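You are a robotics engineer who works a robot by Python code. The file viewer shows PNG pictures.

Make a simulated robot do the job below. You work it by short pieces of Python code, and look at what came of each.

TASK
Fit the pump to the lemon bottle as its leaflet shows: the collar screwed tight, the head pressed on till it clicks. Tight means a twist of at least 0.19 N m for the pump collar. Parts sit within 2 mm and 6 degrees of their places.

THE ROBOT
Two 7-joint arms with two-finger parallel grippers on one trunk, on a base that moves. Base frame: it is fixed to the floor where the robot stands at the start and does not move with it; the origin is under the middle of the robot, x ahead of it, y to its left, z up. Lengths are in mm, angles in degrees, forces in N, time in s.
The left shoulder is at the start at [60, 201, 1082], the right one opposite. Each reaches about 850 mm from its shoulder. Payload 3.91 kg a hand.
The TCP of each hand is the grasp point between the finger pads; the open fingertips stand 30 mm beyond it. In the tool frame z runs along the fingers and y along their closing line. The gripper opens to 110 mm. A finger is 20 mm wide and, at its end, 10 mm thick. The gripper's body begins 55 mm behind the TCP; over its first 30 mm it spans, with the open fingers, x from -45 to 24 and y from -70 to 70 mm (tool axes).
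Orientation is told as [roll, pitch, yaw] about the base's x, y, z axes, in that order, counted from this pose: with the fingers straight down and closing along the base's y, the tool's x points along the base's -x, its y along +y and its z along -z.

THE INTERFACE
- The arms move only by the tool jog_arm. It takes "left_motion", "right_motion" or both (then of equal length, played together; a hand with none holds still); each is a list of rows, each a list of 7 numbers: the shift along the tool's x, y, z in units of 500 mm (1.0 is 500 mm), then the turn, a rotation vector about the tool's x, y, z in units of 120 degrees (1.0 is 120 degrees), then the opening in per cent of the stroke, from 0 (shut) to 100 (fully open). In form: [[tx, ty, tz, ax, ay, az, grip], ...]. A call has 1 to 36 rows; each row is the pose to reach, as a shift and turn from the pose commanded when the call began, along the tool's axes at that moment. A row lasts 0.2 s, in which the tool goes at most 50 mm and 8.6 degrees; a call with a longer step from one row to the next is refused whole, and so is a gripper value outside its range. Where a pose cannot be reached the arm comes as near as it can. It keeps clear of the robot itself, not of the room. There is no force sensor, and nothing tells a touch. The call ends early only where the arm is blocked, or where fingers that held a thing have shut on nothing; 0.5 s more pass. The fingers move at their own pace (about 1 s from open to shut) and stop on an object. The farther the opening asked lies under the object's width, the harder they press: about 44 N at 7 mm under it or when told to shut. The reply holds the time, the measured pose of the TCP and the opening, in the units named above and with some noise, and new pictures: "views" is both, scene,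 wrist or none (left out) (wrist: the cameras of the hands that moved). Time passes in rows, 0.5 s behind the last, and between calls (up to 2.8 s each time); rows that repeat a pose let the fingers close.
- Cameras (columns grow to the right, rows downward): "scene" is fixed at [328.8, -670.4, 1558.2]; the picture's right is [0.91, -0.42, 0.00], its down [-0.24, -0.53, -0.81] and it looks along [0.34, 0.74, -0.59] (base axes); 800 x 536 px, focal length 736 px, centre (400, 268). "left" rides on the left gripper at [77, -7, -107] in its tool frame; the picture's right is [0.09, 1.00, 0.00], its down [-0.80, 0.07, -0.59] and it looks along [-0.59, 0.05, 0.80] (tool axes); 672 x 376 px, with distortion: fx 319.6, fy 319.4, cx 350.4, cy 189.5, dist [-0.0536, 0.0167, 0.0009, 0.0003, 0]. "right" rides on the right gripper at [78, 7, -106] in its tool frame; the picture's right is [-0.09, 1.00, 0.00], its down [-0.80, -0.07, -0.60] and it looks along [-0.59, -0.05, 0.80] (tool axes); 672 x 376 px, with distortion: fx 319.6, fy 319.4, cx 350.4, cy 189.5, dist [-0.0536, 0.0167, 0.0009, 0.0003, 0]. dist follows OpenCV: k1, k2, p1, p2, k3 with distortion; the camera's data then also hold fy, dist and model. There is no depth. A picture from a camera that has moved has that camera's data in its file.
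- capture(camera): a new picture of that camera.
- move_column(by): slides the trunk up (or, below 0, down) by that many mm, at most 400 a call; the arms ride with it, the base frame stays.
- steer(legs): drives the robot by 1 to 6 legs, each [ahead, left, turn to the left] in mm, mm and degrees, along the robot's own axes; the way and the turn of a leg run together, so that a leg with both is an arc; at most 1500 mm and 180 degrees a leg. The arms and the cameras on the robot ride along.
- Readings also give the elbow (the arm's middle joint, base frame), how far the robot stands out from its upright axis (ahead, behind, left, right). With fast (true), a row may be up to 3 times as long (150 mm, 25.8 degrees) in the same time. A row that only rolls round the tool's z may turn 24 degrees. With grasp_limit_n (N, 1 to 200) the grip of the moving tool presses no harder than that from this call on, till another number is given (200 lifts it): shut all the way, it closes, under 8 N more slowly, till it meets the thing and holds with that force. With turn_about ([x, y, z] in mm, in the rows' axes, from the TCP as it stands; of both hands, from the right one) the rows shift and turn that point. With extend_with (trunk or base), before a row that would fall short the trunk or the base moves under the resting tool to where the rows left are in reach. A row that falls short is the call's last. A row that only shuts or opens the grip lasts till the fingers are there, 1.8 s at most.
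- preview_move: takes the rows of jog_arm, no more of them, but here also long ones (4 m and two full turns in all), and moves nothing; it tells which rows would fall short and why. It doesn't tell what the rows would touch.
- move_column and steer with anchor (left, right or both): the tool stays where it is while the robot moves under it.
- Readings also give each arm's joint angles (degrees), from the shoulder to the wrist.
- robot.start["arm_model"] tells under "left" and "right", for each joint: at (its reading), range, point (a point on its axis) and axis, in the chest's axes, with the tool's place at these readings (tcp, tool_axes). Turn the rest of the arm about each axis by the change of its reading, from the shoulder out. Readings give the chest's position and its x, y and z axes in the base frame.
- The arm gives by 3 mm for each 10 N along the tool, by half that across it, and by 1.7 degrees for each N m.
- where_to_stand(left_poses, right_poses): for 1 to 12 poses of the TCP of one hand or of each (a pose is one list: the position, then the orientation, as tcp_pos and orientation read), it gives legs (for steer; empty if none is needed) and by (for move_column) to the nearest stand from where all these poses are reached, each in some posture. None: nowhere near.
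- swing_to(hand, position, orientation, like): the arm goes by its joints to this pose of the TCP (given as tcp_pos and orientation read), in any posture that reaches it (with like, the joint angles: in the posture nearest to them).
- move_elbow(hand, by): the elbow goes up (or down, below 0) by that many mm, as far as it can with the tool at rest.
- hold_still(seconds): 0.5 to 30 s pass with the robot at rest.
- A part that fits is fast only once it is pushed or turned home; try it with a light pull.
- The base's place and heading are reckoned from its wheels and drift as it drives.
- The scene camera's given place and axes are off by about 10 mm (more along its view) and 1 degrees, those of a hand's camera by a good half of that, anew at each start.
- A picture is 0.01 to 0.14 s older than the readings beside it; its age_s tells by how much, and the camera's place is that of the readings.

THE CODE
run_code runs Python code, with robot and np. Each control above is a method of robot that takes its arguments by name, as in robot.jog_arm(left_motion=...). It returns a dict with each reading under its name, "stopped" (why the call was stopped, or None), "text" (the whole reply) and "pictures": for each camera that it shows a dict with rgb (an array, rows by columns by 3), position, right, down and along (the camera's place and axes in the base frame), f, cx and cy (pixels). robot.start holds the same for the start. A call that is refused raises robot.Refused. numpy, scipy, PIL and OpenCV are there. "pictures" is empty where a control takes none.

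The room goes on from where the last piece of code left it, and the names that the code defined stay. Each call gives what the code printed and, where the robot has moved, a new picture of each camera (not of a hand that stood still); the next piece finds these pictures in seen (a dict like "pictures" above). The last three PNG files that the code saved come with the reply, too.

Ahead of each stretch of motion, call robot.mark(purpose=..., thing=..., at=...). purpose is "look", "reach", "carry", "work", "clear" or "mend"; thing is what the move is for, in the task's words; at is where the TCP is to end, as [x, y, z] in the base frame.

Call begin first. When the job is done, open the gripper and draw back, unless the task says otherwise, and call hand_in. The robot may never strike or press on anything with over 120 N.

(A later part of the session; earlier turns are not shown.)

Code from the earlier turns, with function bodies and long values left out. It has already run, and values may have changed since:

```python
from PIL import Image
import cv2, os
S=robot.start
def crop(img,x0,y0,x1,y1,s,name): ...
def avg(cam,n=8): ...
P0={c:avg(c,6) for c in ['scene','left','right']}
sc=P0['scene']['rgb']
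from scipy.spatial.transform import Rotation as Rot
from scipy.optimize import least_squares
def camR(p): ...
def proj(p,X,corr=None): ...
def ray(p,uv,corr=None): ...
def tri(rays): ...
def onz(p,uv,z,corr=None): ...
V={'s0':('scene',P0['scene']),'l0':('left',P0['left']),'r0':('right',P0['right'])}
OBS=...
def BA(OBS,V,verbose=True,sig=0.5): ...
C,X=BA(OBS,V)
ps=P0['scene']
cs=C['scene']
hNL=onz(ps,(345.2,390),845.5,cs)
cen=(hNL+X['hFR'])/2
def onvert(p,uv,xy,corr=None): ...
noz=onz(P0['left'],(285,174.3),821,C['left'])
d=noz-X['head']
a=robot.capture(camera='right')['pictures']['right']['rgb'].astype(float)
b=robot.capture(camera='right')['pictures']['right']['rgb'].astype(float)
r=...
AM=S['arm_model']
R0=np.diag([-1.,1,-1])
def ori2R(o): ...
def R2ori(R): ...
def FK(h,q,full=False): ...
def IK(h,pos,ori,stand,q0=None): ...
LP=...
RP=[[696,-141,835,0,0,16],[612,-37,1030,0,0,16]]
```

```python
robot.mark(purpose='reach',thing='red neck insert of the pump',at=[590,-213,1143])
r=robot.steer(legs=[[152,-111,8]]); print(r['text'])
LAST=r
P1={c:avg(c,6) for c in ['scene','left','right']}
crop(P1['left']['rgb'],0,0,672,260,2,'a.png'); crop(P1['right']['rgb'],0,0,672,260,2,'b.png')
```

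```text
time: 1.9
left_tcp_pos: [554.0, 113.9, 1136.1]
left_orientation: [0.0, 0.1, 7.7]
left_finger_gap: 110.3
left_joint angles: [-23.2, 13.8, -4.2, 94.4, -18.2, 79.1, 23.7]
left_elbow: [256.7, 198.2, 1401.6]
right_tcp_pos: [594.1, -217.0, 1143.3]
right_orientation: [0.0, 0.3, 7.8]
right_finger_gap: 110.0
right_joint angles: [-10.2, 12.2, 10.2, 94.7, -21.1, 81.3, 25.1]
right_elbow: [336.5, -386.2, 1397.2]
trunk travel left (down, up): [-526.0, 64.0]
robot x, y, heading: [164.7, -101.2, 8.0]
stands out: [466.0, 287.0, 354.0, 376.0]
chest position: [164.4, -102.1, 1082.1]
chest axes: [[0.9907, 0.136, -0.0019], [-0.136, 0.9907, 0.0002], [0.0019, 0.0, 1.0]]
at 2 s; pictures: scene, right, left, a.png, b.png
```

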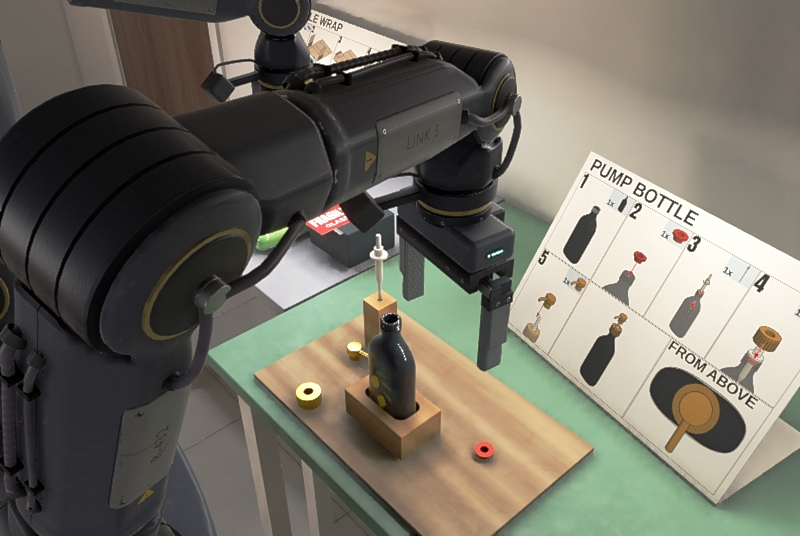

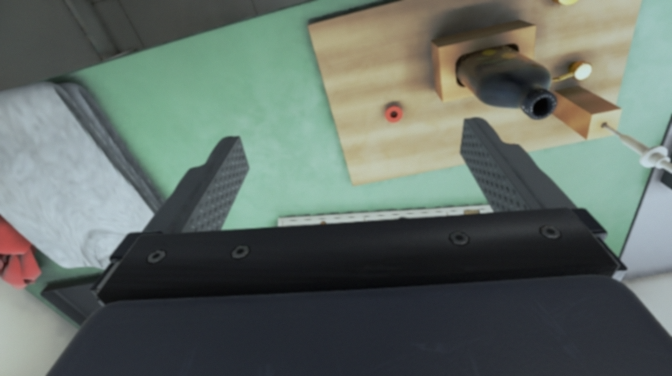

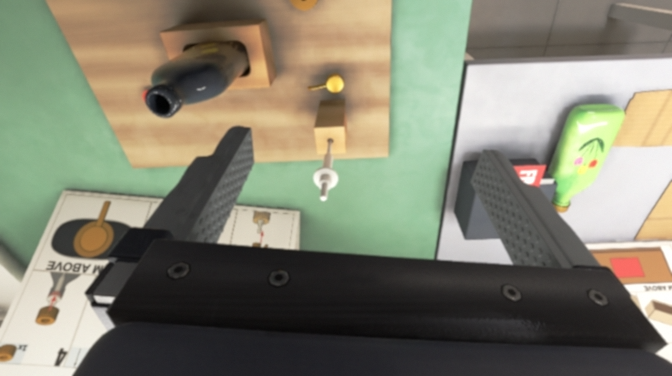

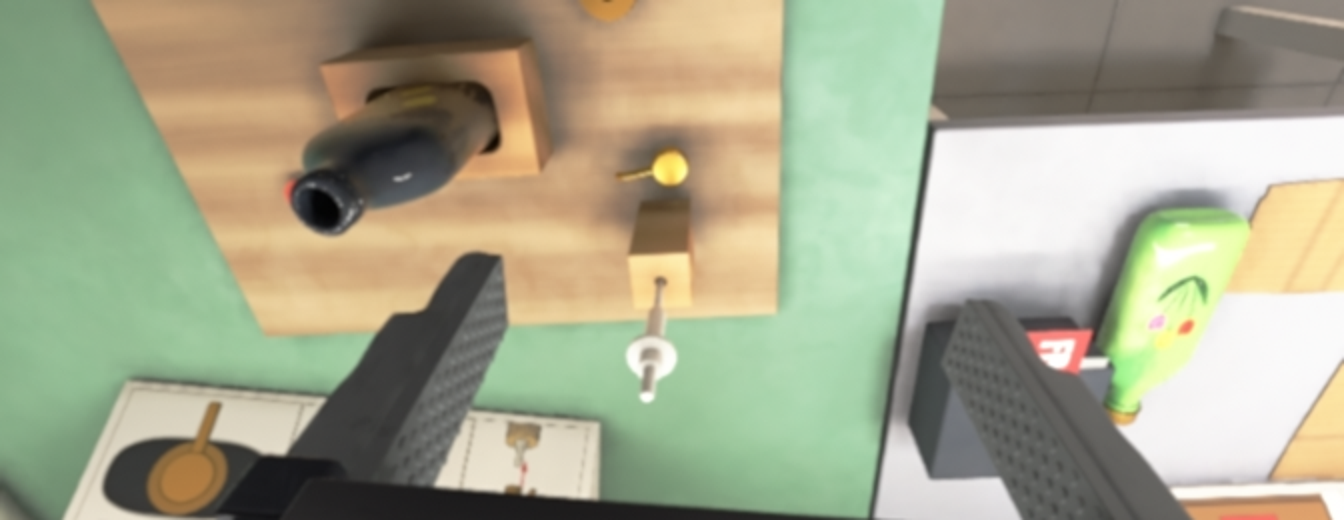

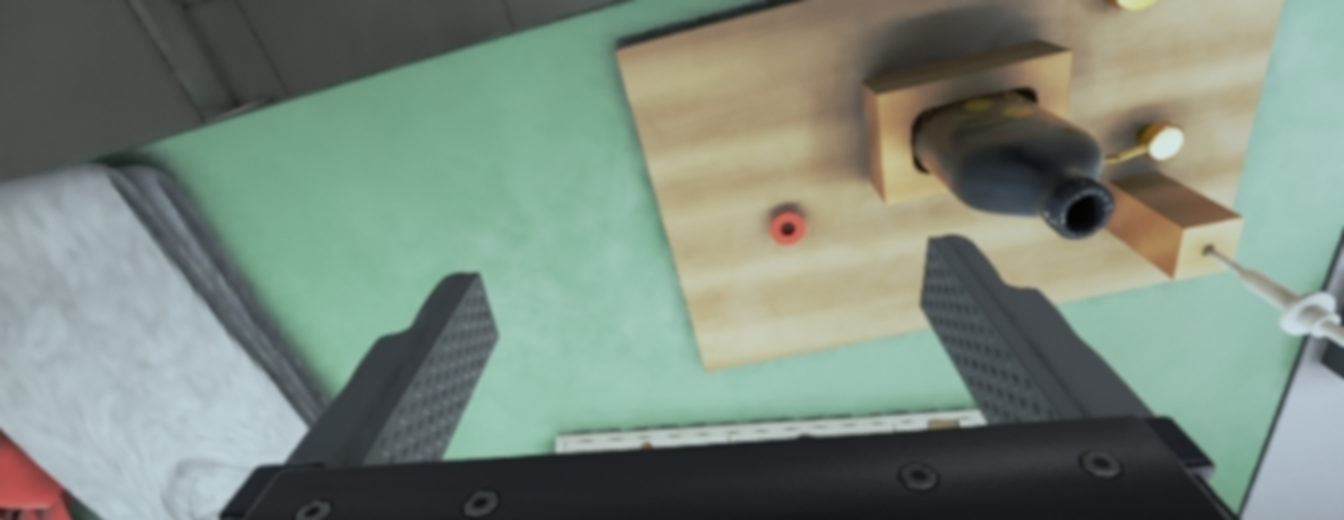

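```python
from PIL import ImageDraw
def zoom(p,x0,y0,x1,y1,s,name=None,curves=(),pts=(),grid=10,gamma=1.0):
    a=p['rgb'][y0:y1,x0:x1]
    if gamma!=1: a=(255*(a/255.)**gamma).astype(np.uint8)
    im=Image.fromarray(a).resize(((x1-x0)*s,(y1-y0)*s),Image.BICUBIC); d=ImageDraw.Draw(im)
    if grid:
        for x in range(-(-x0//grid)*grid,x1,grid):
            d.line([((x-x0)*s,0),((x-x0)*s,8)],fill=(0,255,255)); d.text(((x-x0)*s+2,8),str(x),fill=(0,255,255))
        for y in range(-(-y0//grid)*grid,y1,grid):
            d.line([(0,(y-y0)*s),(8,(y-y0)*s)],fill=(0,255,255)); d.text((10,(y-y0)*s-5),str(y),fill=(0,255,255))
    cols=[(0,255,0),(255,0,255),(0,160,255),(255,255,0),(255,128,0)]
    for i,c in enumerate(curves):
        d.line([((u-x0)*s,(v-y0)*s) for u,v in c],fill=cols[i%5],width=1)
    for u,v in pts:
        X_,Y_=(u-x0)*s,(v-y0)*s; d.line([(X_-5,Y_),(X_+5,Y_)],fill=(0,255,0)); d.line([(X_,Y_-5),(X_,Y_+5)],fill=(0,255,0))
    if name: im.save(name)
    return im
def pose(r,h): return np.array(r[h+'_tcp_pos'],float),ori2R(r[h+'_orientation'])
def tips(r,h,z=30):
    t,R=pose(r,h); g=r[h+'_finger_gap']/2
    return np.array([t+R@np.array([x,sy*(g+dy),z]) for sy in (-1,1) for x in (10,-10) for dy in (0,10)])
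zoom(P1['left'],130,10,400,210,5,'a.png',pts=proj(P1['left'],tips(LAST,'left')))
zoom(P1['right'],380,10,672,190,5,'b.png',pts=proj(P1['right'],tips(LAST,'right')))
zoom(P1['scene'],370,250,530,385,9,'c.png',pts=proj(P1['scene'],tips(LAST,'right'),C['scene']))
print(proj(P1['left'],tips(LAST,'left')),proj(P1['right'],tips(LAST,'right')))
```

```text
[[237.49 121.73]
 [216.11 120.15]
 [242.02 158.3 ]
 [222.17 156.86]
 [467.52 140.52]
 [487.21 142.29]
 [456.01 174.54]
 [474.43 175.99]] [[231.84 143.76]
 [211.66 145.53]
 [243.71 178.31]
 [224.87 179.76]
 [467.42 124.84]
 [489.38 123.25]
 [462.36 162.04]
 [482.7  160.59]]
at 2 s; pictures: a.png, b.png, c.png
```

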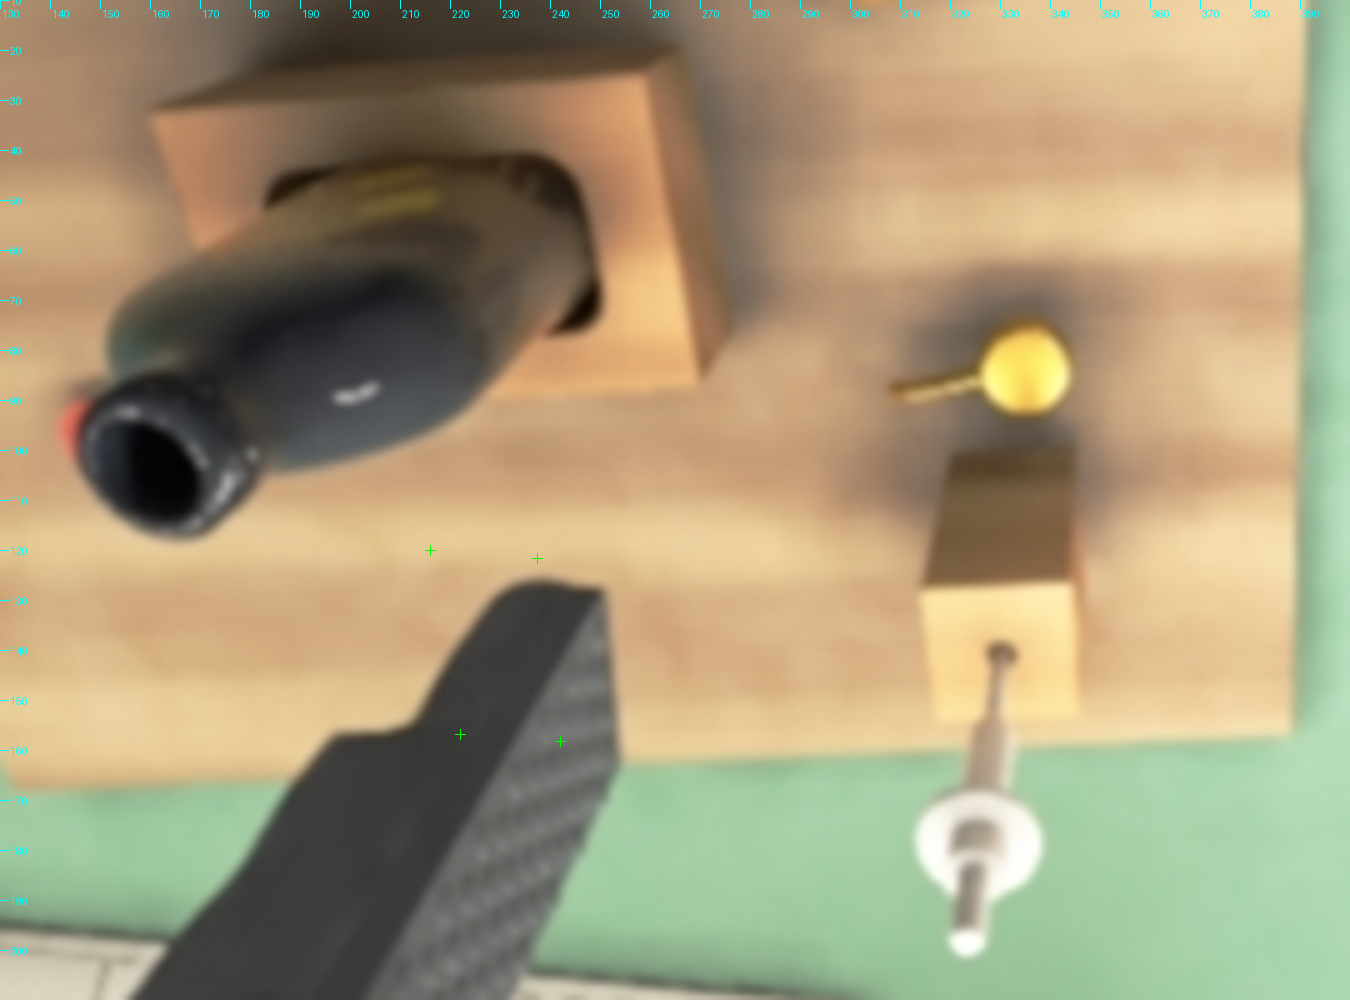

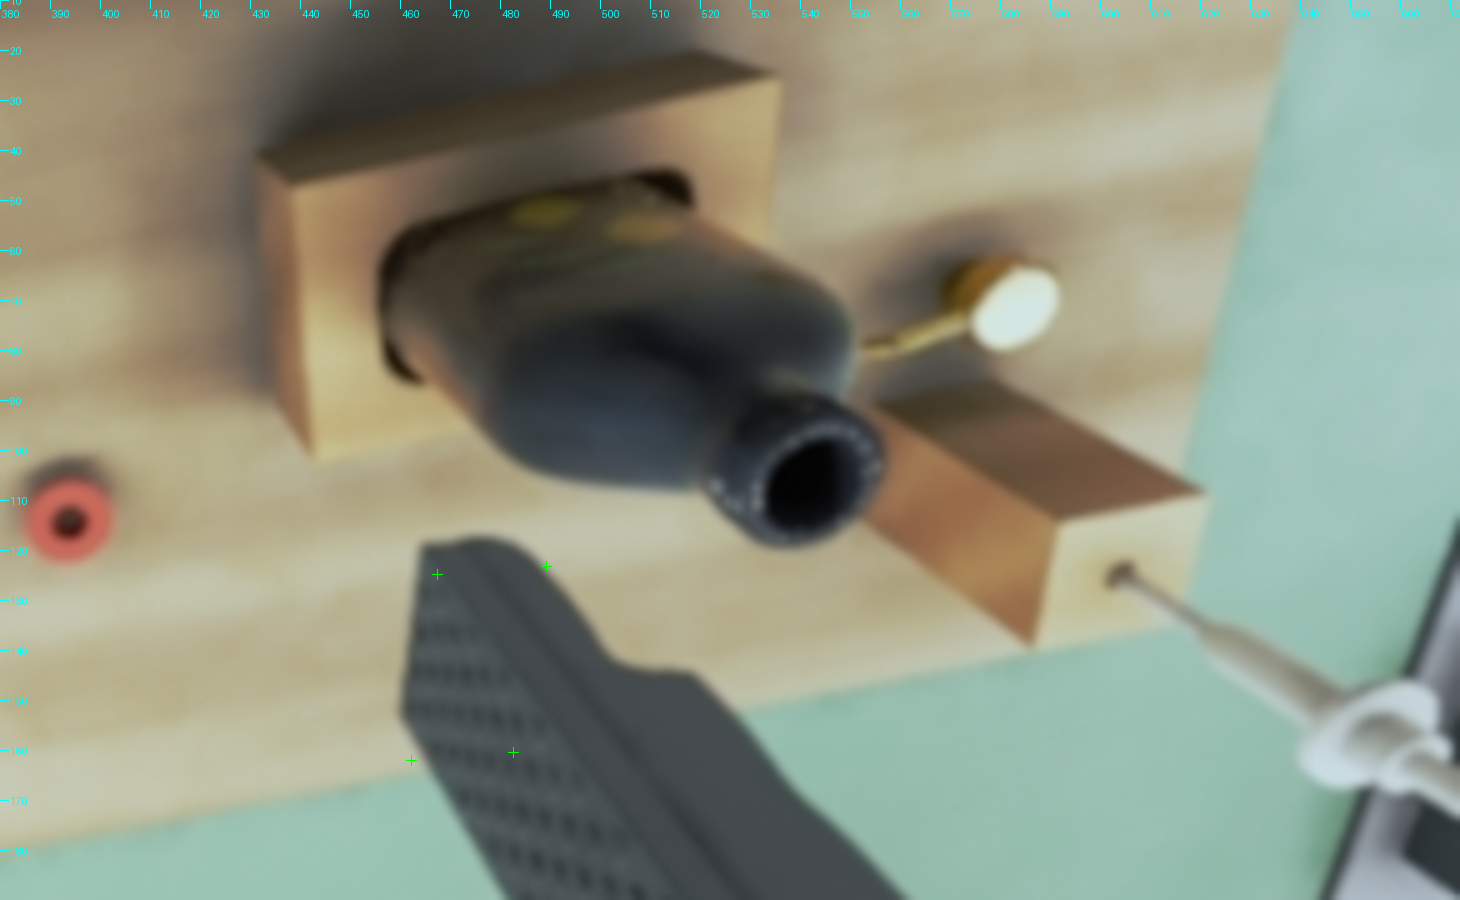

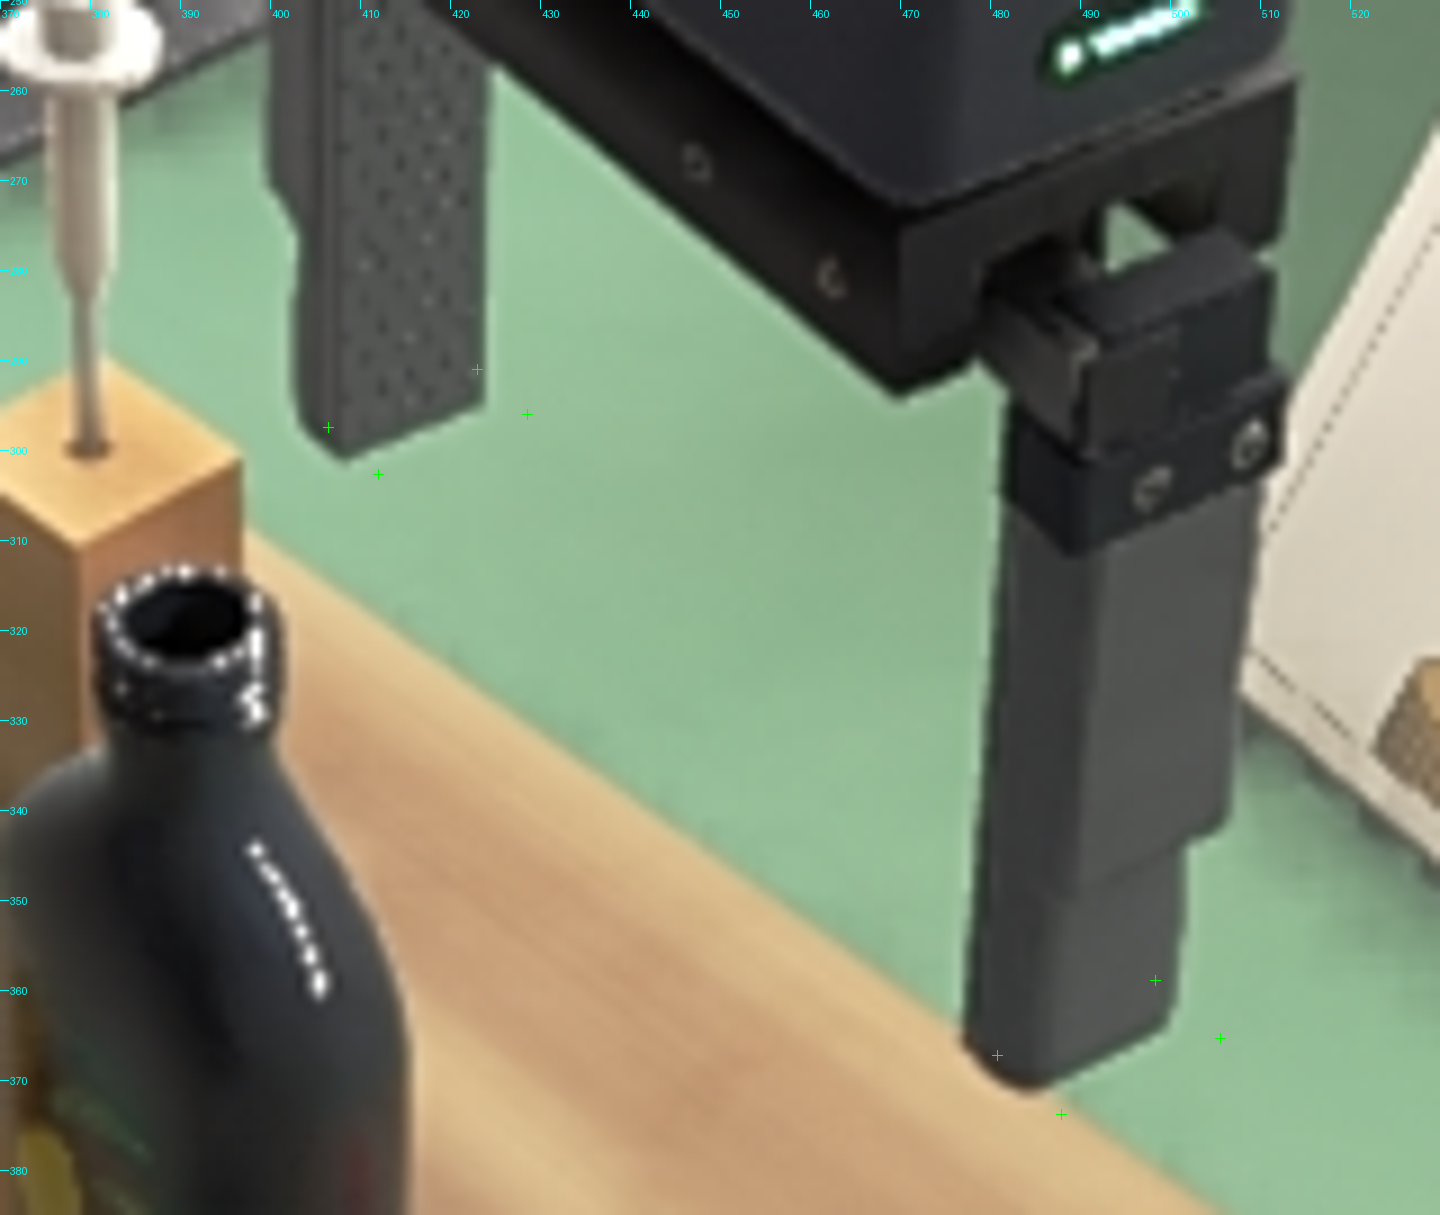

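```python
def tiles(items,name,h=20,s=8,cols=4,gamma=1):
    ims=[]
    for it in items:
        p,(u,v)=it[:2]; u=int(round(u)); v=int(round(v)); H_,W_=p['rgb'].shape[:2]
        x0=min(max(0,u-h),W_-2*h); y0=min(max(0,v-h),H_-2*h)
        ims.append(zoom(p,x0,y0,x0+2*h,y0+2*h,s,pts=it[2] if len(it)>2 else [it[1]],curves=it[3] if len(it)>3 else (),gamma=gamma))
    w=2*h*s; out=Image.new('RGB',(w*min(cols,len(ims)),w*(-(-len(ims)//cols))))
    for i,im in enumerate(ims): out.paste(im,(w*(i%cols),w*(i//cols)))
    out.save(name)
L,R_,Sc=P1['left'],P1['right'],P1['scene']
tiles([(L,(250.8,127.7)),(L,(254.3,162)),(L,(483,150)),(L,(471.5,180)),(R_,(240,136)),(R_,(249,168)),(R_,(464.2,118.4)),(R_,(460,153)),
(L,(132,168)),(L,(388.5,157)),(R_,(308,25)),(R_,(352.5,185.5)),(Sc,(254,374)),(Sc,(594,448.5)),(Sc,(345.2,390)),(Sc,(441,410.2))],'a.png')
```

```text
at 2 s; pictures: a.png
```

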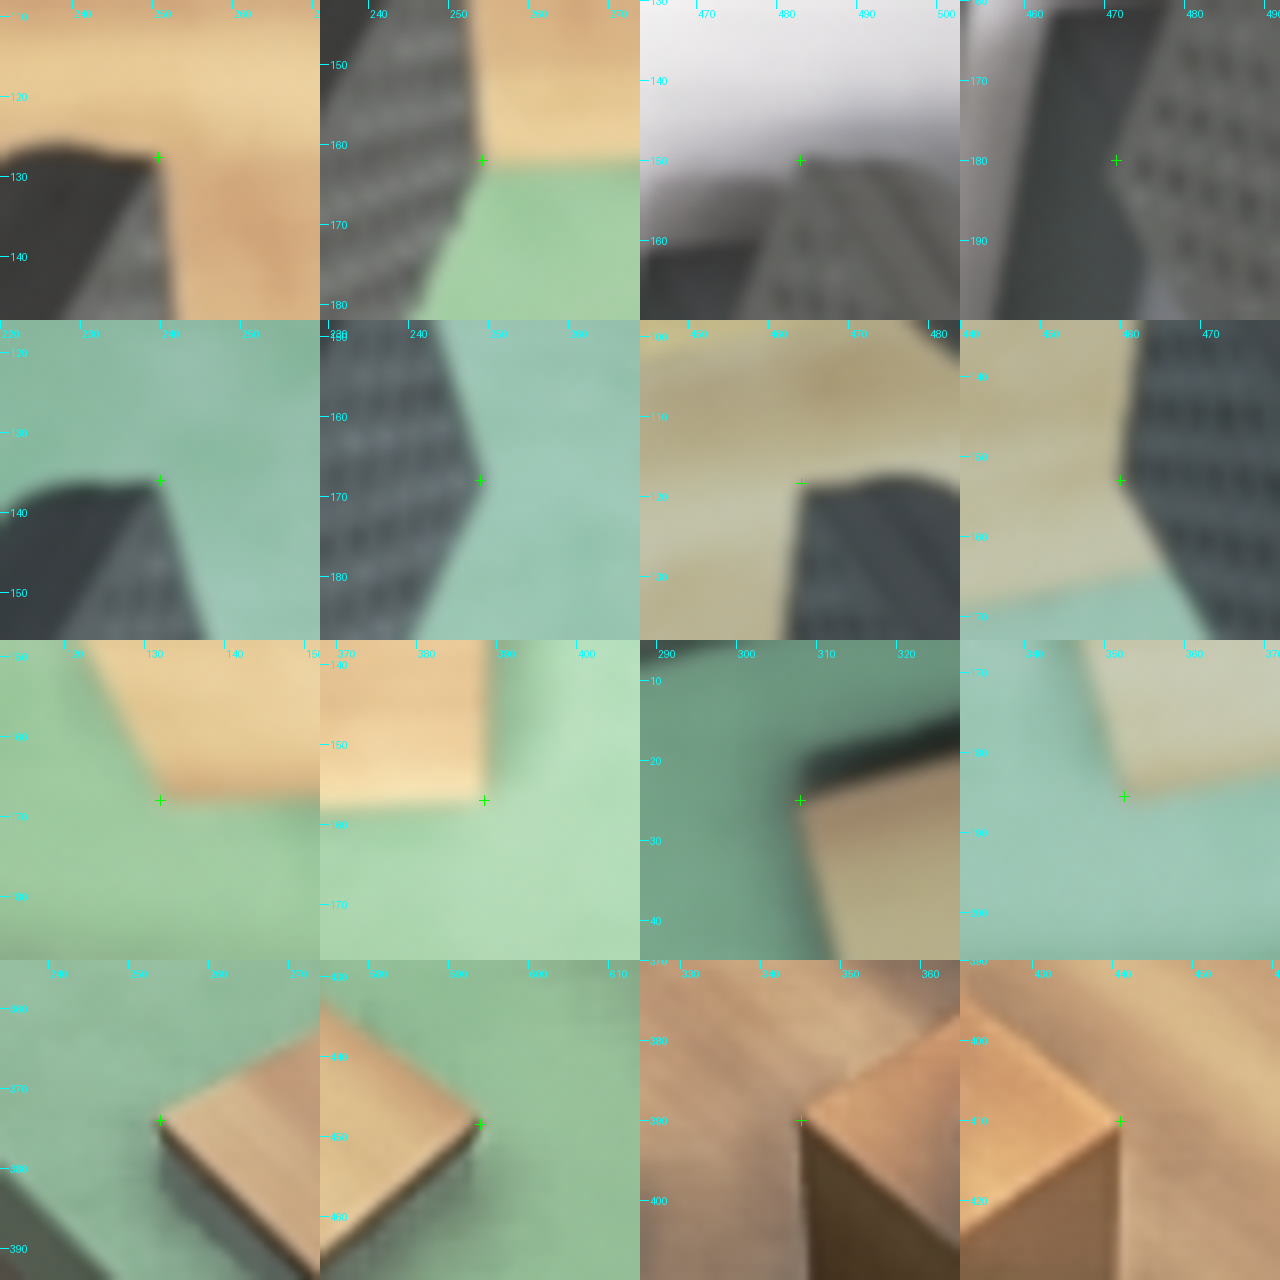

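```python
V={'s0':('scene',P1['scene']),'l0':('left',P0['left']),'r0':('right',P0['right']),'l1':('left',P1['left']),'r1':('right',P1['right'])}
RD={'l0':S,'r0':S,'l1':LAST,'r1':LAST}
def add(v,**kw):
    for k,uv in kw.items(): OBS.setdefault(k,{})[v]=tuple(uv)
add('s0',bA=(253.8,373.7),bC=(594,448.3),hNL=(345,390),neck=(390.5,318.4),ptop=(378.3,235.3),pfl=(378.9,254.6),hNLb=(346.2,411.5))
add('l0',bD=(364.7,214))
add('l1',bC=(132,168.3),bD=(388.8,157),hNR=(159.8,32.7),hNL=(258.8,24.7),hFL=(270,86.5),head=(335,84.2),hole=(330.3,140.7),pNR=(314,128),pNL=(344.5,126.3),pFR=(317,154.2),pFL=(346,153),ptop=(323.3,198.2),pfl=(325.6,179),neck=(159.8,104.2),hNLb=(265.5,18.7))
add('r1',bB=(307.8,25.3),bC=(352.5,185.7),hNR=(438.3,47.3),hNL=(536.3,25.2),hFR=(443.2,101.7),hNRb=(431,40.3),hNLb=(519.5,19.8),head=(583,71.5),hole=(604,124.8),pNR=(591.7,114.4),pNL=(621.8,108.4),pFR=(586.6,139.6),red=(393.9,114.3),neck=(543,107),pfl=(654,157))
# tool-fixed points: (view whose pose is used, hand, sx, sy, seen in view, uv)
TOBS=[('l1',1,-1,'l1',(251,127.7)),('l1',-1,-1,'l1',(254.3,162)),('l1',1,1,'l1',(483,149.7)),('l1',-1,1,'l1',(470.5,181.5)),
('r1',1,-1,'r1',(240.2,136)),('r1',-1,-1,'r1',(249.8,168)),('r1',1,1,'r1',(464.1,118.6)),('r1',-1,1,'r1',(459.8,153)),
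('r1',1,1,'s0',(408.2,301.3)),('r1',-1,1,'s0',(423.8,295)),('r1',1,-1,'s0',(476.9,366.2))]
SAMEZ=[['bA','bB','bC','bD','hNRb','hNLb'],['hNR','hNL','hFR'],['pNR','pNL','pFR','hole']]
SAMEXY=[('hNR','hNRb'),('hNL','hNLb')]
def moved(p,R,t):
    q=dict(p); q['position']=R@p['position']+t
    for k in ('right','down','along'): q[k]=R@p[k]
    return q
def corrected(p,c):
    R=camR(p); q=dict(p); q['position']=p['position']+R@c[:3]; R=R@Rot.from_rotvec(np.radians(c[3:6])).as_matrix()
    q['right'],q['down'],q['along']=R.T; return q
def BA2(verbose=True,sig=0.4):
    names=[k for k in OBS if len(OBS[k])>1]; cams=['scene','left','right']; hv=[v for v in V if V[v][0]!='scene']
    X0=np.array([tri([ray(V[v][1],uv) for v,uv in OBS[k].items()])[0] for k in names])
    n0=24+6*len(hv)
    def unpack(x):
        C={c:x[6*i:6*i+6] for i,c in enumerate(cams)}; odo=x[18:21]; fg=x[21:24]; W={}; T={}
        for v in V:
            c,p=V[v]; p=corrected(p,C[c])
            if c!='scene':
                i=hv.index(v); e=x[24+6*i:30+6*i]; t0,Rt=pose(RD[v],c)
                R=Rot.from_rotvec(np.radians(e[3:])).as_matrix(); t=t0+e[:3]-R@t0
                if v in('l0','r0'):
                    Ro=Rot.from_euler('z',odo[2],degrees=True).as_matrix(); R=Ro@R; t=Ro@t+[odo[0],odo[1],0]
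                p=moved(p,R,t); T[v]=(R@t0+t,R@Rt)
            W[v]=p
        return C,odo,fg,W,T,dict(zip(names,x[n0:].reshape(-1,3)))
    def tres(fg,W,T):
        out=[]
        for pv,sx,sy,v,uv in TOBS:
            g=RD[pv][V[pv][0]+'_finger_gap']/2
            out.append(proj(W[v],T[pv][0]+T[pv][1]@np.array([sx*(10+fg[0]),sy*(g+fg[1]),30+fg[2]]))[0]-uv)
        return np.array(out)
    byv={v:[k for k in names if v in OBS[k]] for v in V}
    def res(x):
        C,odo,fg,W,T,X=unpack(x); r=[]
        for v,ks in byv.items():
            if ks: r+=list(((proj(W[v],np.array([X[k] for k in ks]))-np.array([OBS[k][v] for k in ks]))/sig).ravel())
        r+=list(tres(fg,W,T).ravel()/sig)
        for g in SAMEZ:
            z=np.array([X[k][2] for k in g if k in X]); r+=list((z-z.mean())/0.2)
        for a,b in SAMEXY: r+=list((X[a]-X[b])[:2]/0.2)
        r=np.array(r); r=np.sign(r)*np.sqrt(8*(np.sqrt(1+r*r/4)-1))
        pr=list(C['scene']/[8,8,14,.7,.7,.7])+list(C['left']/[4,4,7,.45,.45,.45])+list(C['right']/[4,4,7,.45,.45,.45])+list(odo/[4,4,.4])+list(fg/[.5,.7,.7])
        pr+=list((x[24:n0].reshape(-1,6)/[.25,.25,.25,.08,.08,.08]).ravel())
        return np.r_[r,pr]
    s=least_squares(res,np.r_[np.zeros(n0),X0.ravel()],method='lm')
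    C,odo,fg,W,T,X=unpack(s.x); sd=np.sqrt(np.diag(np.linalg.inv(s.jac.T@s.jac)))
    if verbose:
        for i,c in enumerate(cams): print(c,C[c],sd[6*i:6*i+6])
        print('odo',odo,'fg',fg,'tres',tres(fg,W,T).round(1).tolist())
        for i,v in enumerate(hv): print(v,s.x[24+6*i:30+6*i])
        for i,k in enumerate(names): print(k,X[k],sd[n0+3*i:n0+3+3*i],{v:tuple(np.round(proj(W[v],X[k])[0]-uv,1).tolist()) for v,uv in OBS[k].items()})
    return C,X,W,fg
C,X,W,FG=BA2()
```

```text
scene [  4.99   3.39 -13.04   0.54   0.07   0.36] [2.01 2.5  3.19 0.18 0.15 0.13]
left [-7.16 -3.26  0.33 -0.03  0.13 -0.76] [0.44 0.63 1.1  0.17 0.13 0.08]
right [-3.06  7.29 -8.96  0.68  0.62 -0.16] [0.51 0.63 1.14 0.16 0.15 0.08]
odo [ 4.36 -2.5  -0.15] fg [-0.46  0.68  0.14] tres [[0.1, -0.2], [-0.2, 0.2], [0.0, -0.0], [0.1, -0.0], [-0.1, 0.0], [0.1, 0.0], [0.0, 0.2], [-0.2, -0.2], [-0.1, 0.0], [0.2, 0.0], [-0.1, -0.1]]
l0 [-0.    0.06  0.08 -0.01 -0.03  0.01]
r0 [ 0.02 -0.07 -0.04 -0.05  0.01 -0.02]
l1 [ 0.09 -0.07 -0.11  0.01  0.03  0.01]
r1 [-0.11  0.08  0.07  0.08  0.03  0.04]
collar [520.34  40.66 829.84] [0.91 0.78 1.95] {'s0': (-0.0, 0.0), 'l0': (0.0, -0.1), 'r0': (0.0, 0.1)}
head [612.7   97.36 832.71] [1.07 0.81 2.13] {'s0': (0.3, 0.2), 'l0': (0.2, 0.2), 'l1': (-0.2, -0.2), 'r1': (0.3, -0.1)}
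red [ 694.29 -146.49  820.46] [1.31 0.87 2.2 ] {'s0': (-0.0, -0.1), 'r0': (0.1, -0.1), 'r1': (-0.2, 0.0)}
bA [464.71 129.4  810.05] [0.92 0.99 2.01] {'l0': (-0.4, -0.3), 'r0': (0.3, 0.4), 's0': (-0.1, -0.3)}
bB [ 584.18 -269.73  810.06] [1.02 1.03 2.01] {'l0': (-0.4, -0.3), 'r0': (0.1, 0.8), 'r1': (0.3, -0.1)}
hole [659.05 104.72 899.53] [1.04 0.72 1.77] {'s0': (0.5, 0.2), 'l0': (0.5, -0.3), 'l1': (0.0, 0.0), 'r1': (-0.2, -0.2)}
hNR [ 593.31 -109.34  852.82] [0.89 0.62 1.69] {'s0': (-0.2, 0.2), 'l0': (-0.2, 0.2), 'r0': (-0.6, -0.0), 'l1': (0.4, 0.1), 'r1': (0.4, 0.2)}
hNRb [ 593.35 -109.31  810.21] [0.9  0.62 1.99] {'s0': (-0.0, 0.2), 'l0': (0.3, 0.0), 'r0': (-0.3, -0.9), 'r1': (-0.0, 0.3)}
hFR [660.2  -89.18 852.83] [1.09 0.73 1.7 ] {'s0': (-0.0, 0.1), 'r0': (0.1, -0.4), 'r1': (-0.1, 0.3)}
tab [413.57 216.87 800.88] [1.03 1.39 2.62] {'s0': (-0.4, -0.1), 'l0': (0.0, 0.3), 'r0': (-0.2, -0.1)}
pNR [647.28  82.71 899.37] [0.99 0.67 1.76] {'s0': (-0.3, 0.1), 'l0': (-0.1, 0.2), 'l1': (-0.1, -0.0), 'r1': (0.2, 0.2)}
pNL [636.94 116.65 899.33] [0.99 0.73 1.77] {'s0': (-0.2, -0.5), 'l0': (-0.1, 0.1), 'l1': (-0.4, 0.0), 'r1': (0.2, -0.1)}
pFR [680.97  92.5  899.47] [1.1  0.71 1.77] {'s0': (0.1, -0.1), 'l0': (0.1, -0.3), 'l1': (0.1, -0.2), 'r1': (-0.2, 0.2)}
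bC [ 830.81 -198.58  810.11] [1.86 1.07 2.02] {'s0': (0.0, -0.3), 'l1': (0.1, -0.2), 'r1': (-0.4, -0.0)}
hNL [560.32   0.02 852.78] [0.88 0.66 1.69] {'s0': (-0.0, -0.5), 'l1': (-0.5, 0.0), 'r1': (-0.4, -0.3)}
neck [609.87 -44.59 992.07] [0.63 0.47 1.2 ] {'s0': (0.2, 0.3), 'l1': (-0.1, 0.2), 'r1': (0.2, -0.2)}
ptop [ 658.57  104.62 1012.56] [0.96 0.56 1.53] {'s0': (-0.2, 0.2), 'l1': (-0.0, 0.2)}
pfl [659.16 104.64 980.35] [0.9  0.62 1.55] {'s0': (0.1, 0.1), 'l1': (0.0, -0.1), 'r1': (0.1, 0.1)}
hNLb [560.32  -0.1  810.16] [0.89 0.67 2.  ] {'s0': (0.3, 0.2), 'l1': (1.2, 0.2), 'r1': (0.1, -0.2)}
bD [711.91 202.66 810.11] [1.67 1.36 2.01] {'l0': (0.6, 0.4), 'l1': (-0.4, -0.4)}
at 2 s; pictures: none, as the robot has not moved
```

```python
from scipy.spatial.transform import Slerp
from scipy.interpolate import CubicSpline, PchipInterpolator
CMD={h:[*pose(LAST,h),110.] for h in('left','right')}
def mkrows(h,poses):
    t0,Rc,_=CMD[h]
    return [[*(Rc.T@(np.array(t)-t0)/500).tolist(),*(np.degrees(Rot.from_matrix(Rc.T@R).as_rotvec())/120).tolist(),float(np.clip(g/1.1,0,100))] for t,R,g in poses]
def path(h,pts,ori=None,gap=None,v=40,w=7,n=None,gspan=(0,1),rspan=(0,1),rad=30):
    t0,Rc,g0=CMD[h]; P=[t0]+[np.array(p,float) for p in pts]
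    R1=Rc if ori is None else (ori if np.shape(ori)==(3,3) else ori2R(ori)); g1=g0 if gap is None else gap
    Q=[P[0]]
    for a,b,c in zip(P,P[1:],P[2:]):
        la,lc=np.linalg.norm(a-b),np.linalg.norm(c-b); A=b+(a-b)*min(rad/la,.5); Cc=b+(c-b)*min(rad/lc,.5)
        Q+=[(1-u)**2*A+2*u*(1-u)*b+u*u*Cc for u in np.linspace(0,1,12)]
    Q=np.array(Q+[P[-1]]); s=np.r_[0,np.cumsum(np.linalg.norm(np.diff(Q,axis=0),axis=1))]+np.arange(len(Q))*1e-9
    rv=Rot.from_matrix(Rc.T@R1).as_rotvec(); ang=np.degrees(np.linalg.norm(rv))/(rspan[1]-rspan[0])
    if n is None: n=int(max(2,np.ceil(1.34*max(s[-1]/v,ang/w))))
    def ease(u,a=.25):
        vm=1/(1-a); return vm*u*u/(2*a) if u<a else (1-vm*(1-u)**2/(2*a) if u>1-a else vm*(u-a/2))
    out=[]
    for i in range(1,n+1):
        u=ease(i/n); fr=lambda sp:float(np.clip((u-sp[0])/(sp[1]-sp[0]),0,1))
        out.append((np.array([np.interp(u*s[-1],s,Q[:,k]) for k in range(3)]),Rc@Rot.from_rotvec(rv*fr(rspan)).as_matrix(),g0+(g1-g0)*fr(gspan)))
    return out
LOG=[]
def run(left=None,right=None,**kw):
    global LAST
    M={h:list(p) for h,p in(('left',left),('right',right)) if p}; n=max(map(len,M.values()))
    for h in M: M[h]+=[M[h][-1]]*(n-len(M[h]))
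    r=robot.jog_arm(**{h+'_motion':mkrows(h,p) for h,p in M.items()},**kw); LAST=r
    for h in M:
        CMD[h]=[np.array(M[h][-1][0],float),M[h][-1][1],M[h][-1][2]]
        print('t',r['time'],h,'meas',r[h+'_tcp_pos'],r[h+'_orientation'],'gap',r[h+'_finger_gap'],'| cmd',CMD[h][0],R2ori(CMD[h][1]),'| d',np.array(r[h+'_tcp_pos'])-CMD[h][0])
    if r['stopped']: print('STOPPED',r['text'])
    LOG.append(r); return r
def snap(name,cam,n=6):
    p=avg(cam,n); V[name]=(cam,p); RD[name]=LAST; return corrected(p,C[cam])
robot.mark(purpose='reach',thing='red neck insert',at=[694.3,-146.5,847])
r=run(right=path('right',[[690,-150,960],[694.3,-146.5,880]],ori=[0,0,8],gap=45)); print(r['text'])
p=snap('r2','right')
def circ(c,r,R=np.eye(3),n=60):
    a=np.linspace(0,2*np.pi,n); return np.array(c)+(np.c_[np.cos(a),np.sin(a),0*a]*r)@R.T
zoom(p,270,60,430,190,8,'a.png',curves=[proj(p,circ(X['red'],12.5)),proj(p,circ(X['red'],5.2))],pts=proj(p,tips(LAST,'right')[::2]))
```

```text
t 5.2 right meas [694.0, -147.3, 880.6] [0.1, -0.3, 7.7] gap 44.1 | cmd [ 694.3 -146.5  880. ] [0. 0. 8.] | d [-0.3 -0.8  0.6]
time: 5.2
left_tcp_pos: [553.4, 113.3, 1136.0]
left_orientation: [0.0, 0.1, 7.7]
left_finger_gap: 110.3
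left_joint angles: [-23.3, 13.7, -4.2, 94.6, -18.2, 79.1, 23.8]
left_elbow: [259.5, 199.4, 1399.1]
right_tcp_pos: [694.0, -147.3, 880.6]
right_orientation: [0.1, -0.3, 7.7]
right_finger_gap: 44.1
right_joint angles: [-8.1, 50.7, 2.9, 89.0, -30.3, 47.7, 32.0]
right_elbow: [513.8, -297.6, 1293.8]
right joints allow a turn about the tool's z of: [200.0, -220.0]
trunk travel left (down, up): [-526.0, 64.0]
robot x, y, heading: [164.6, -101.2, 8.0]
stands out: [575.0, 287.0, 355.0, 306.0]
chest position: [164.4, -101.6, 1082.1]
chest axes: [[0.9907, 0.136, -0.002], [-0.136, 0.9907, -0.0002], [0.002, 0.0004, 1.0]]
at 5 s; pictures: scene, right, a.png
```

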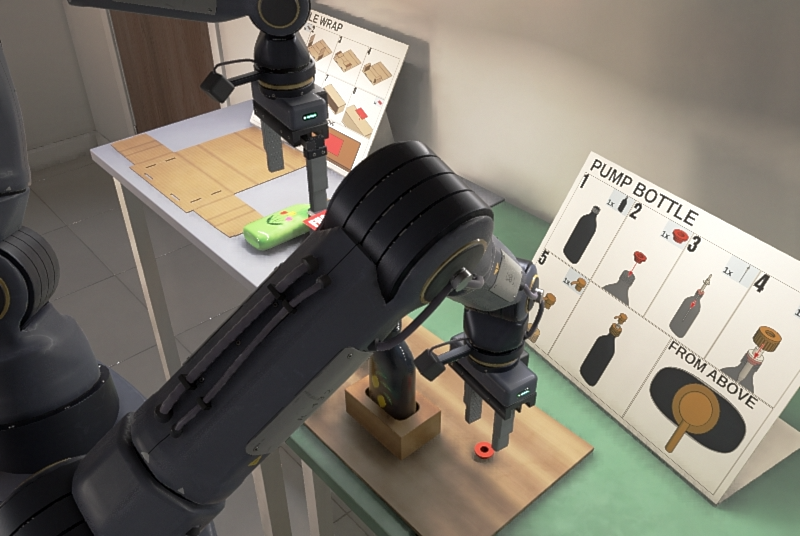

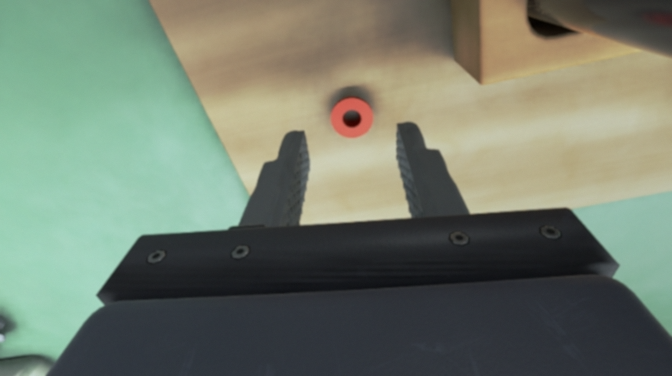

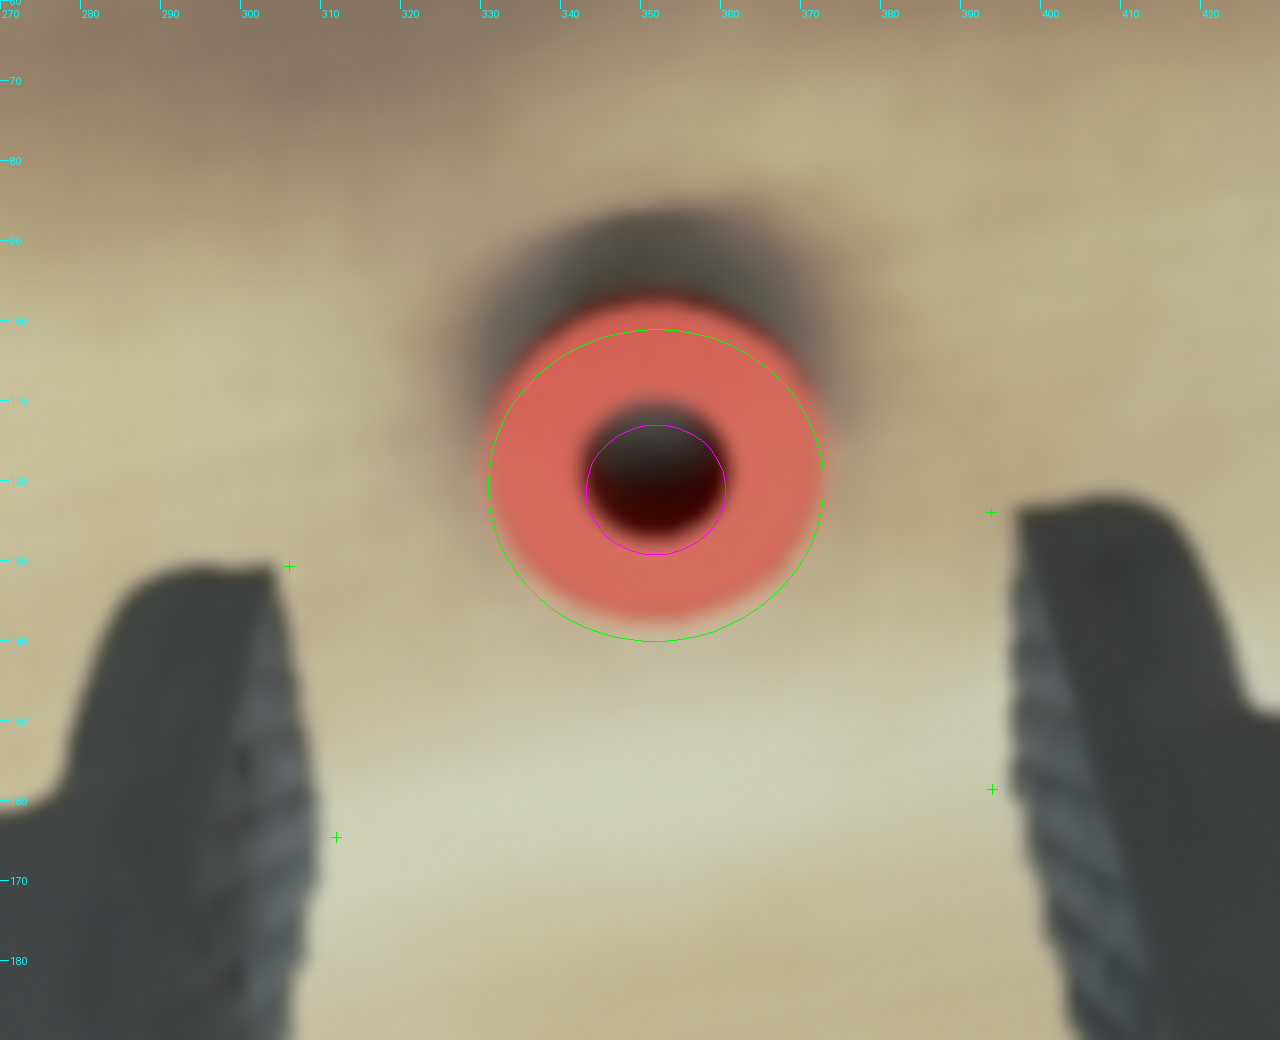

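```python
ps=corrected(avg('scene'),C['scene']); PS2=ps
tl=proj(ps,tips(LAST,'left')[::2]); tr=proj(ps,tips(LAST,'right')[::2]); print(tl,tr)
tiles([(ps,tr[0],tr),(ps,tr[2],tr),(ps,tl[0],tl),(ps,tl[2],tl),(p,proj(p,X['hFR'])[0]),(p,(352,118.4))],'a.png',cols=3,s=10)
print(proj(p,X['hFR']))
```

```text
[[310.33 210.29]
 [325.01 205.72]
 [272.03 174.02]
 [285.91 170.13]] [[490.45 448.32]
 [503.03 441.53]
 [469.04 425.83]
 [481.41 419.46]]
[[480.78  88.49]]
at 5 s; pictures: a.png
```

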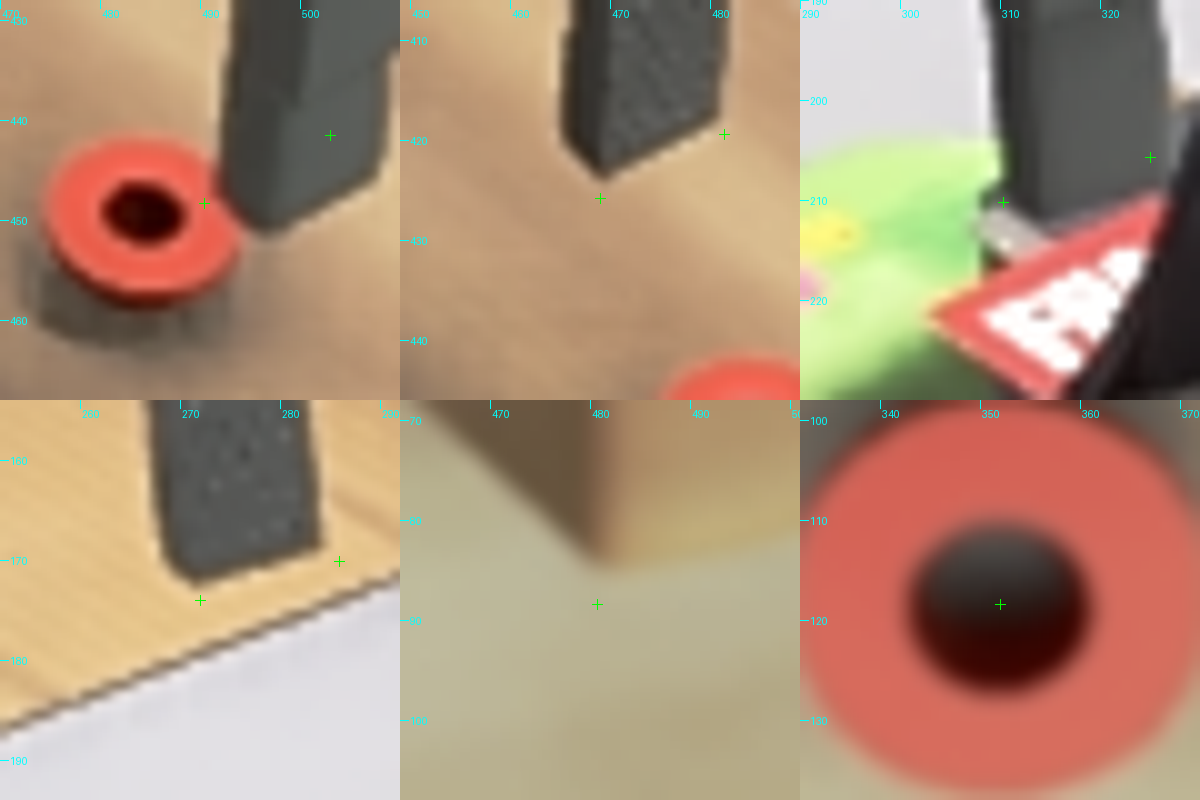

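```python
RD['r2']=dict(RD['r2']); RD['r2']['right_finger_gap']=45.
add('r2',red=(351.9,118.6),hFR=(481.3,85.6))
TOBS+=[('r2',1,1,'s0',(469.2,424.1)),('r2',-1,1,'s0',(481,418.1)),('r2',1,-1,'s0',(491.5,447.5)),('l1',1,1,'s0',(271.4,172.8)),('l1',-1,1,'s0',(284.4,168.9)),
('r2',1,-1,'r2',(304.2,130.2)),('r2',1,1,'r2',(396.7,123.3))]
C,X,W,FG=BA2()
```

```text
scene [  5.04   0.34 -11.61   0.28   0.09   0.57] [1.26 1.37 1.28 0.08 0.08 0.06]
left [-7.02 -2.93  1.05  0.12  0.09 -0.73] [0.36 0.53 0.74 0.11 0.11 0.08]
right [-2.91  7.91 -7.91  0.89  0.55 -0.16] [0.3  0.51 0.76 0.1  0.09 0.07]
odo [ 4.42 -1.97 -0.17] fg [-0.45  0.45  0.14] tres [[0.1, -0.2], [-0.2, 0.4], [0.1, -0.2], [0.1, 0.0], [-0.2, -0.5], [0.1, -0.1], [0.3, -0.3], [0.1, -0.4], [-0.2, 0.1], [0.1, -0.0], [-0.1, -0.1], [0.0, 0.2], [0.0, 0.0], [0.1, 0.2], [0.1, 0.1], [0.4, 0.2], [0.2, 1.0], [-0.6, 0.9]]
l0 [-0.01  0.06  0.05 -0.   -0.02  0.01]
r0 [ 0.02 -0.07 -0.03 -0.05  0.01 -0.02]
l1 [-0.01  0.   -0.05  0.02  0.03  0.01]
r1 [-0.1   0.08 -0.02  0.08  0.05  0.01]
r2 [ 0.09 -0.07  0.04 -0.01 -0.01  0.  ]
collar [520.15  40.72 828.48] [0.58 0.69 1.24] {'s0': (-0.0, 0.1), 'l0': (-0.0, -0.1), 'r0': (0.1, 0.1)}
head [612.64  97.37 830.9 ] [0.59 0.68 1.21] {'s0': (0.2, 0.2), 'l0': (0.2, 0.2), 'l1': (-0.2, -0.1), 'r1': (0.2, -0.1)}
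red [ 693.6  -146.75  818.78] [0.58 0.35 1.28] {'s0': (-0.1, -0.0), 'r0': (0.1, -0.2), 'r1': (-0.1, -0.1), 'r2': (-0.0, 0.1)}
bA [464.61 129.66 808.56] [0.59 0.84 1.15] {'l0': (-0.4, -0.3), 'r0': (0.3, 0.4), 's0': (-0.1, -0.2)}
bB [ 583.58 -270.05  808.57] [0.62 0.55 1.16] {'l0': (-0.4, -0.2), 'r0': (0.0, 0.8), 'r1': (0.3, -0.1)}
hole [659.29 104.72 897.66] [0.57 0.6  0.98] {'s0': (0.4, 0.0), 'l0': (0.5, -0.4), 'l1': (-0.0, -0.0), 'r1': (-0.2, -0.2)}
hNR [ 592.88 -109.49  851.64] [0.44 0.44 1.04] {'s0': (-0.2, 0.2), 'l0': (-0.3, 0.3), 'r0': (-0.6, 0.0), 'l1': (0.6, 0.1), 'r1': (0.4, 0.1)}
hNRb [ 592.91 -109.44  808.73] [0.46 0.45 1.14] {'s0': (0.1, 0.3), 'l0': (0.3, 0.0), 'r0': (-0.4, -0.9), 'r1': (0.0, 0.3)}
hFR [659.72 -89.24 851.64] [0.44 0.42 1.05] {'s0': (-0.1, -0.1), 'r0': (0.2, -0.3), 'r1': (0.2, 0.2), 'r2': (-0.2, -0.0)}
tab [413.53 217.38 799.33] [0.7  1.1  1.56] {'s0': (-0.5, -0.0), 'l0': (0.0, 0.4), 'r0': (-0.2, -0.1)}
pNR [647.49  82.71 897.51] [0.53 0.56 0.97] {'s0': (-0.3, 0.0), 'l0': (-0.1, 0.2), 'l1': (-0.1, -0.0), 'r1': (0.1, 0.2)}
pNL [637.19 116.73 897.47] [0.54 0.61 0.98] {'s0': (-0.2, -0.6), 'l0': (-0.0, 0.0), 'l1': (-0.4, 0.1), 'r1': (0.1, -0.0)}
pFR [681.21  92.43 897.6 ] [0.59 0.59 0.98] {'s0': (0.1, -0.3), 'l0': (0.1, -0.4), 'l1': (0.0, -0.2), 'r1': (-0.2, 0.2)}
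bC [ 830.05 -199.21  808.6 ] [0.9  0.64 1.15] {'s0': (0.0, -0.6), 'l1': (0.0, -0.4), 'r1': (-0.4, 0.0)}
hNL [559.99  -0.09 851.59] [0.46 0.56 1.04] {'s0': (-0.1, -0.5), 'l1': (-0.5, 0.1), 'r1': (-0.4, -0.4)}
neck [610.03 -44.78 991.  ] [0.39 0.39 0.9 ] {'s0': (0.2, 0.3), 'l1': (-0.1, 0.3), 'r1': (0.3, -0.3)}
ptop [ 659.37  104.75 1010.65] [0.65 0.51 1.06] {'s0': (-0.1, 0.1), 'l1': (-0.0, 0.1)}
pfl [659.71 104.74 978.54] [0.53 0.56 0.97] {'s0': (0.1, -0.0), 'l1': (0.0, -0.1), 'r1': (0.0, 0.1)}
hNLb [559.97  -0.2  808.69] [0.47 0.57 1.14] {'s0': (0.3, 0.3), 'l1': (1.2, 0.2), 'r1': (0.1, -0.2)}
bD [711.7  202.66 808.63] [1.09 1.02 1.16] {'l0': (0.6, 0.5), 'l1': (-0.4, -0.4)}
at 5 s; pictures: none, as the robot has not moved
```

```python
pp=path('right',[[693.8,-146.1,843.8]],gap=36,v=20)
pp+=[(pp[-1][0],pp[-1][1],0)]
r=run(right=pp,grasp_limit_n=20)
p=snap('r3','right'); V.pop('r3')
zoom(p,290,90,410,190,8,'a.png',curves=[proj(p,circ(X['red'],12.6)),proj(p,circ(X['red'],5.4))],pts=proj(p,tips(LAST,'right')[::2]))
ps=corrected(avg('scene'),C['scene']); zoom(ps,450,410,520,480,12,'b.png')
```

```text
t 7.9 right meas [691.3, -146.1, 844.8] [0.0, 0.0, 8.2] gap 0.0 | cmd [ 693.8 -146.1  843.8] [0. 0. 8.] | d [-2.5  0.   1. ]
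at 8 s; pictures: scene, right, a.png, b.png
```

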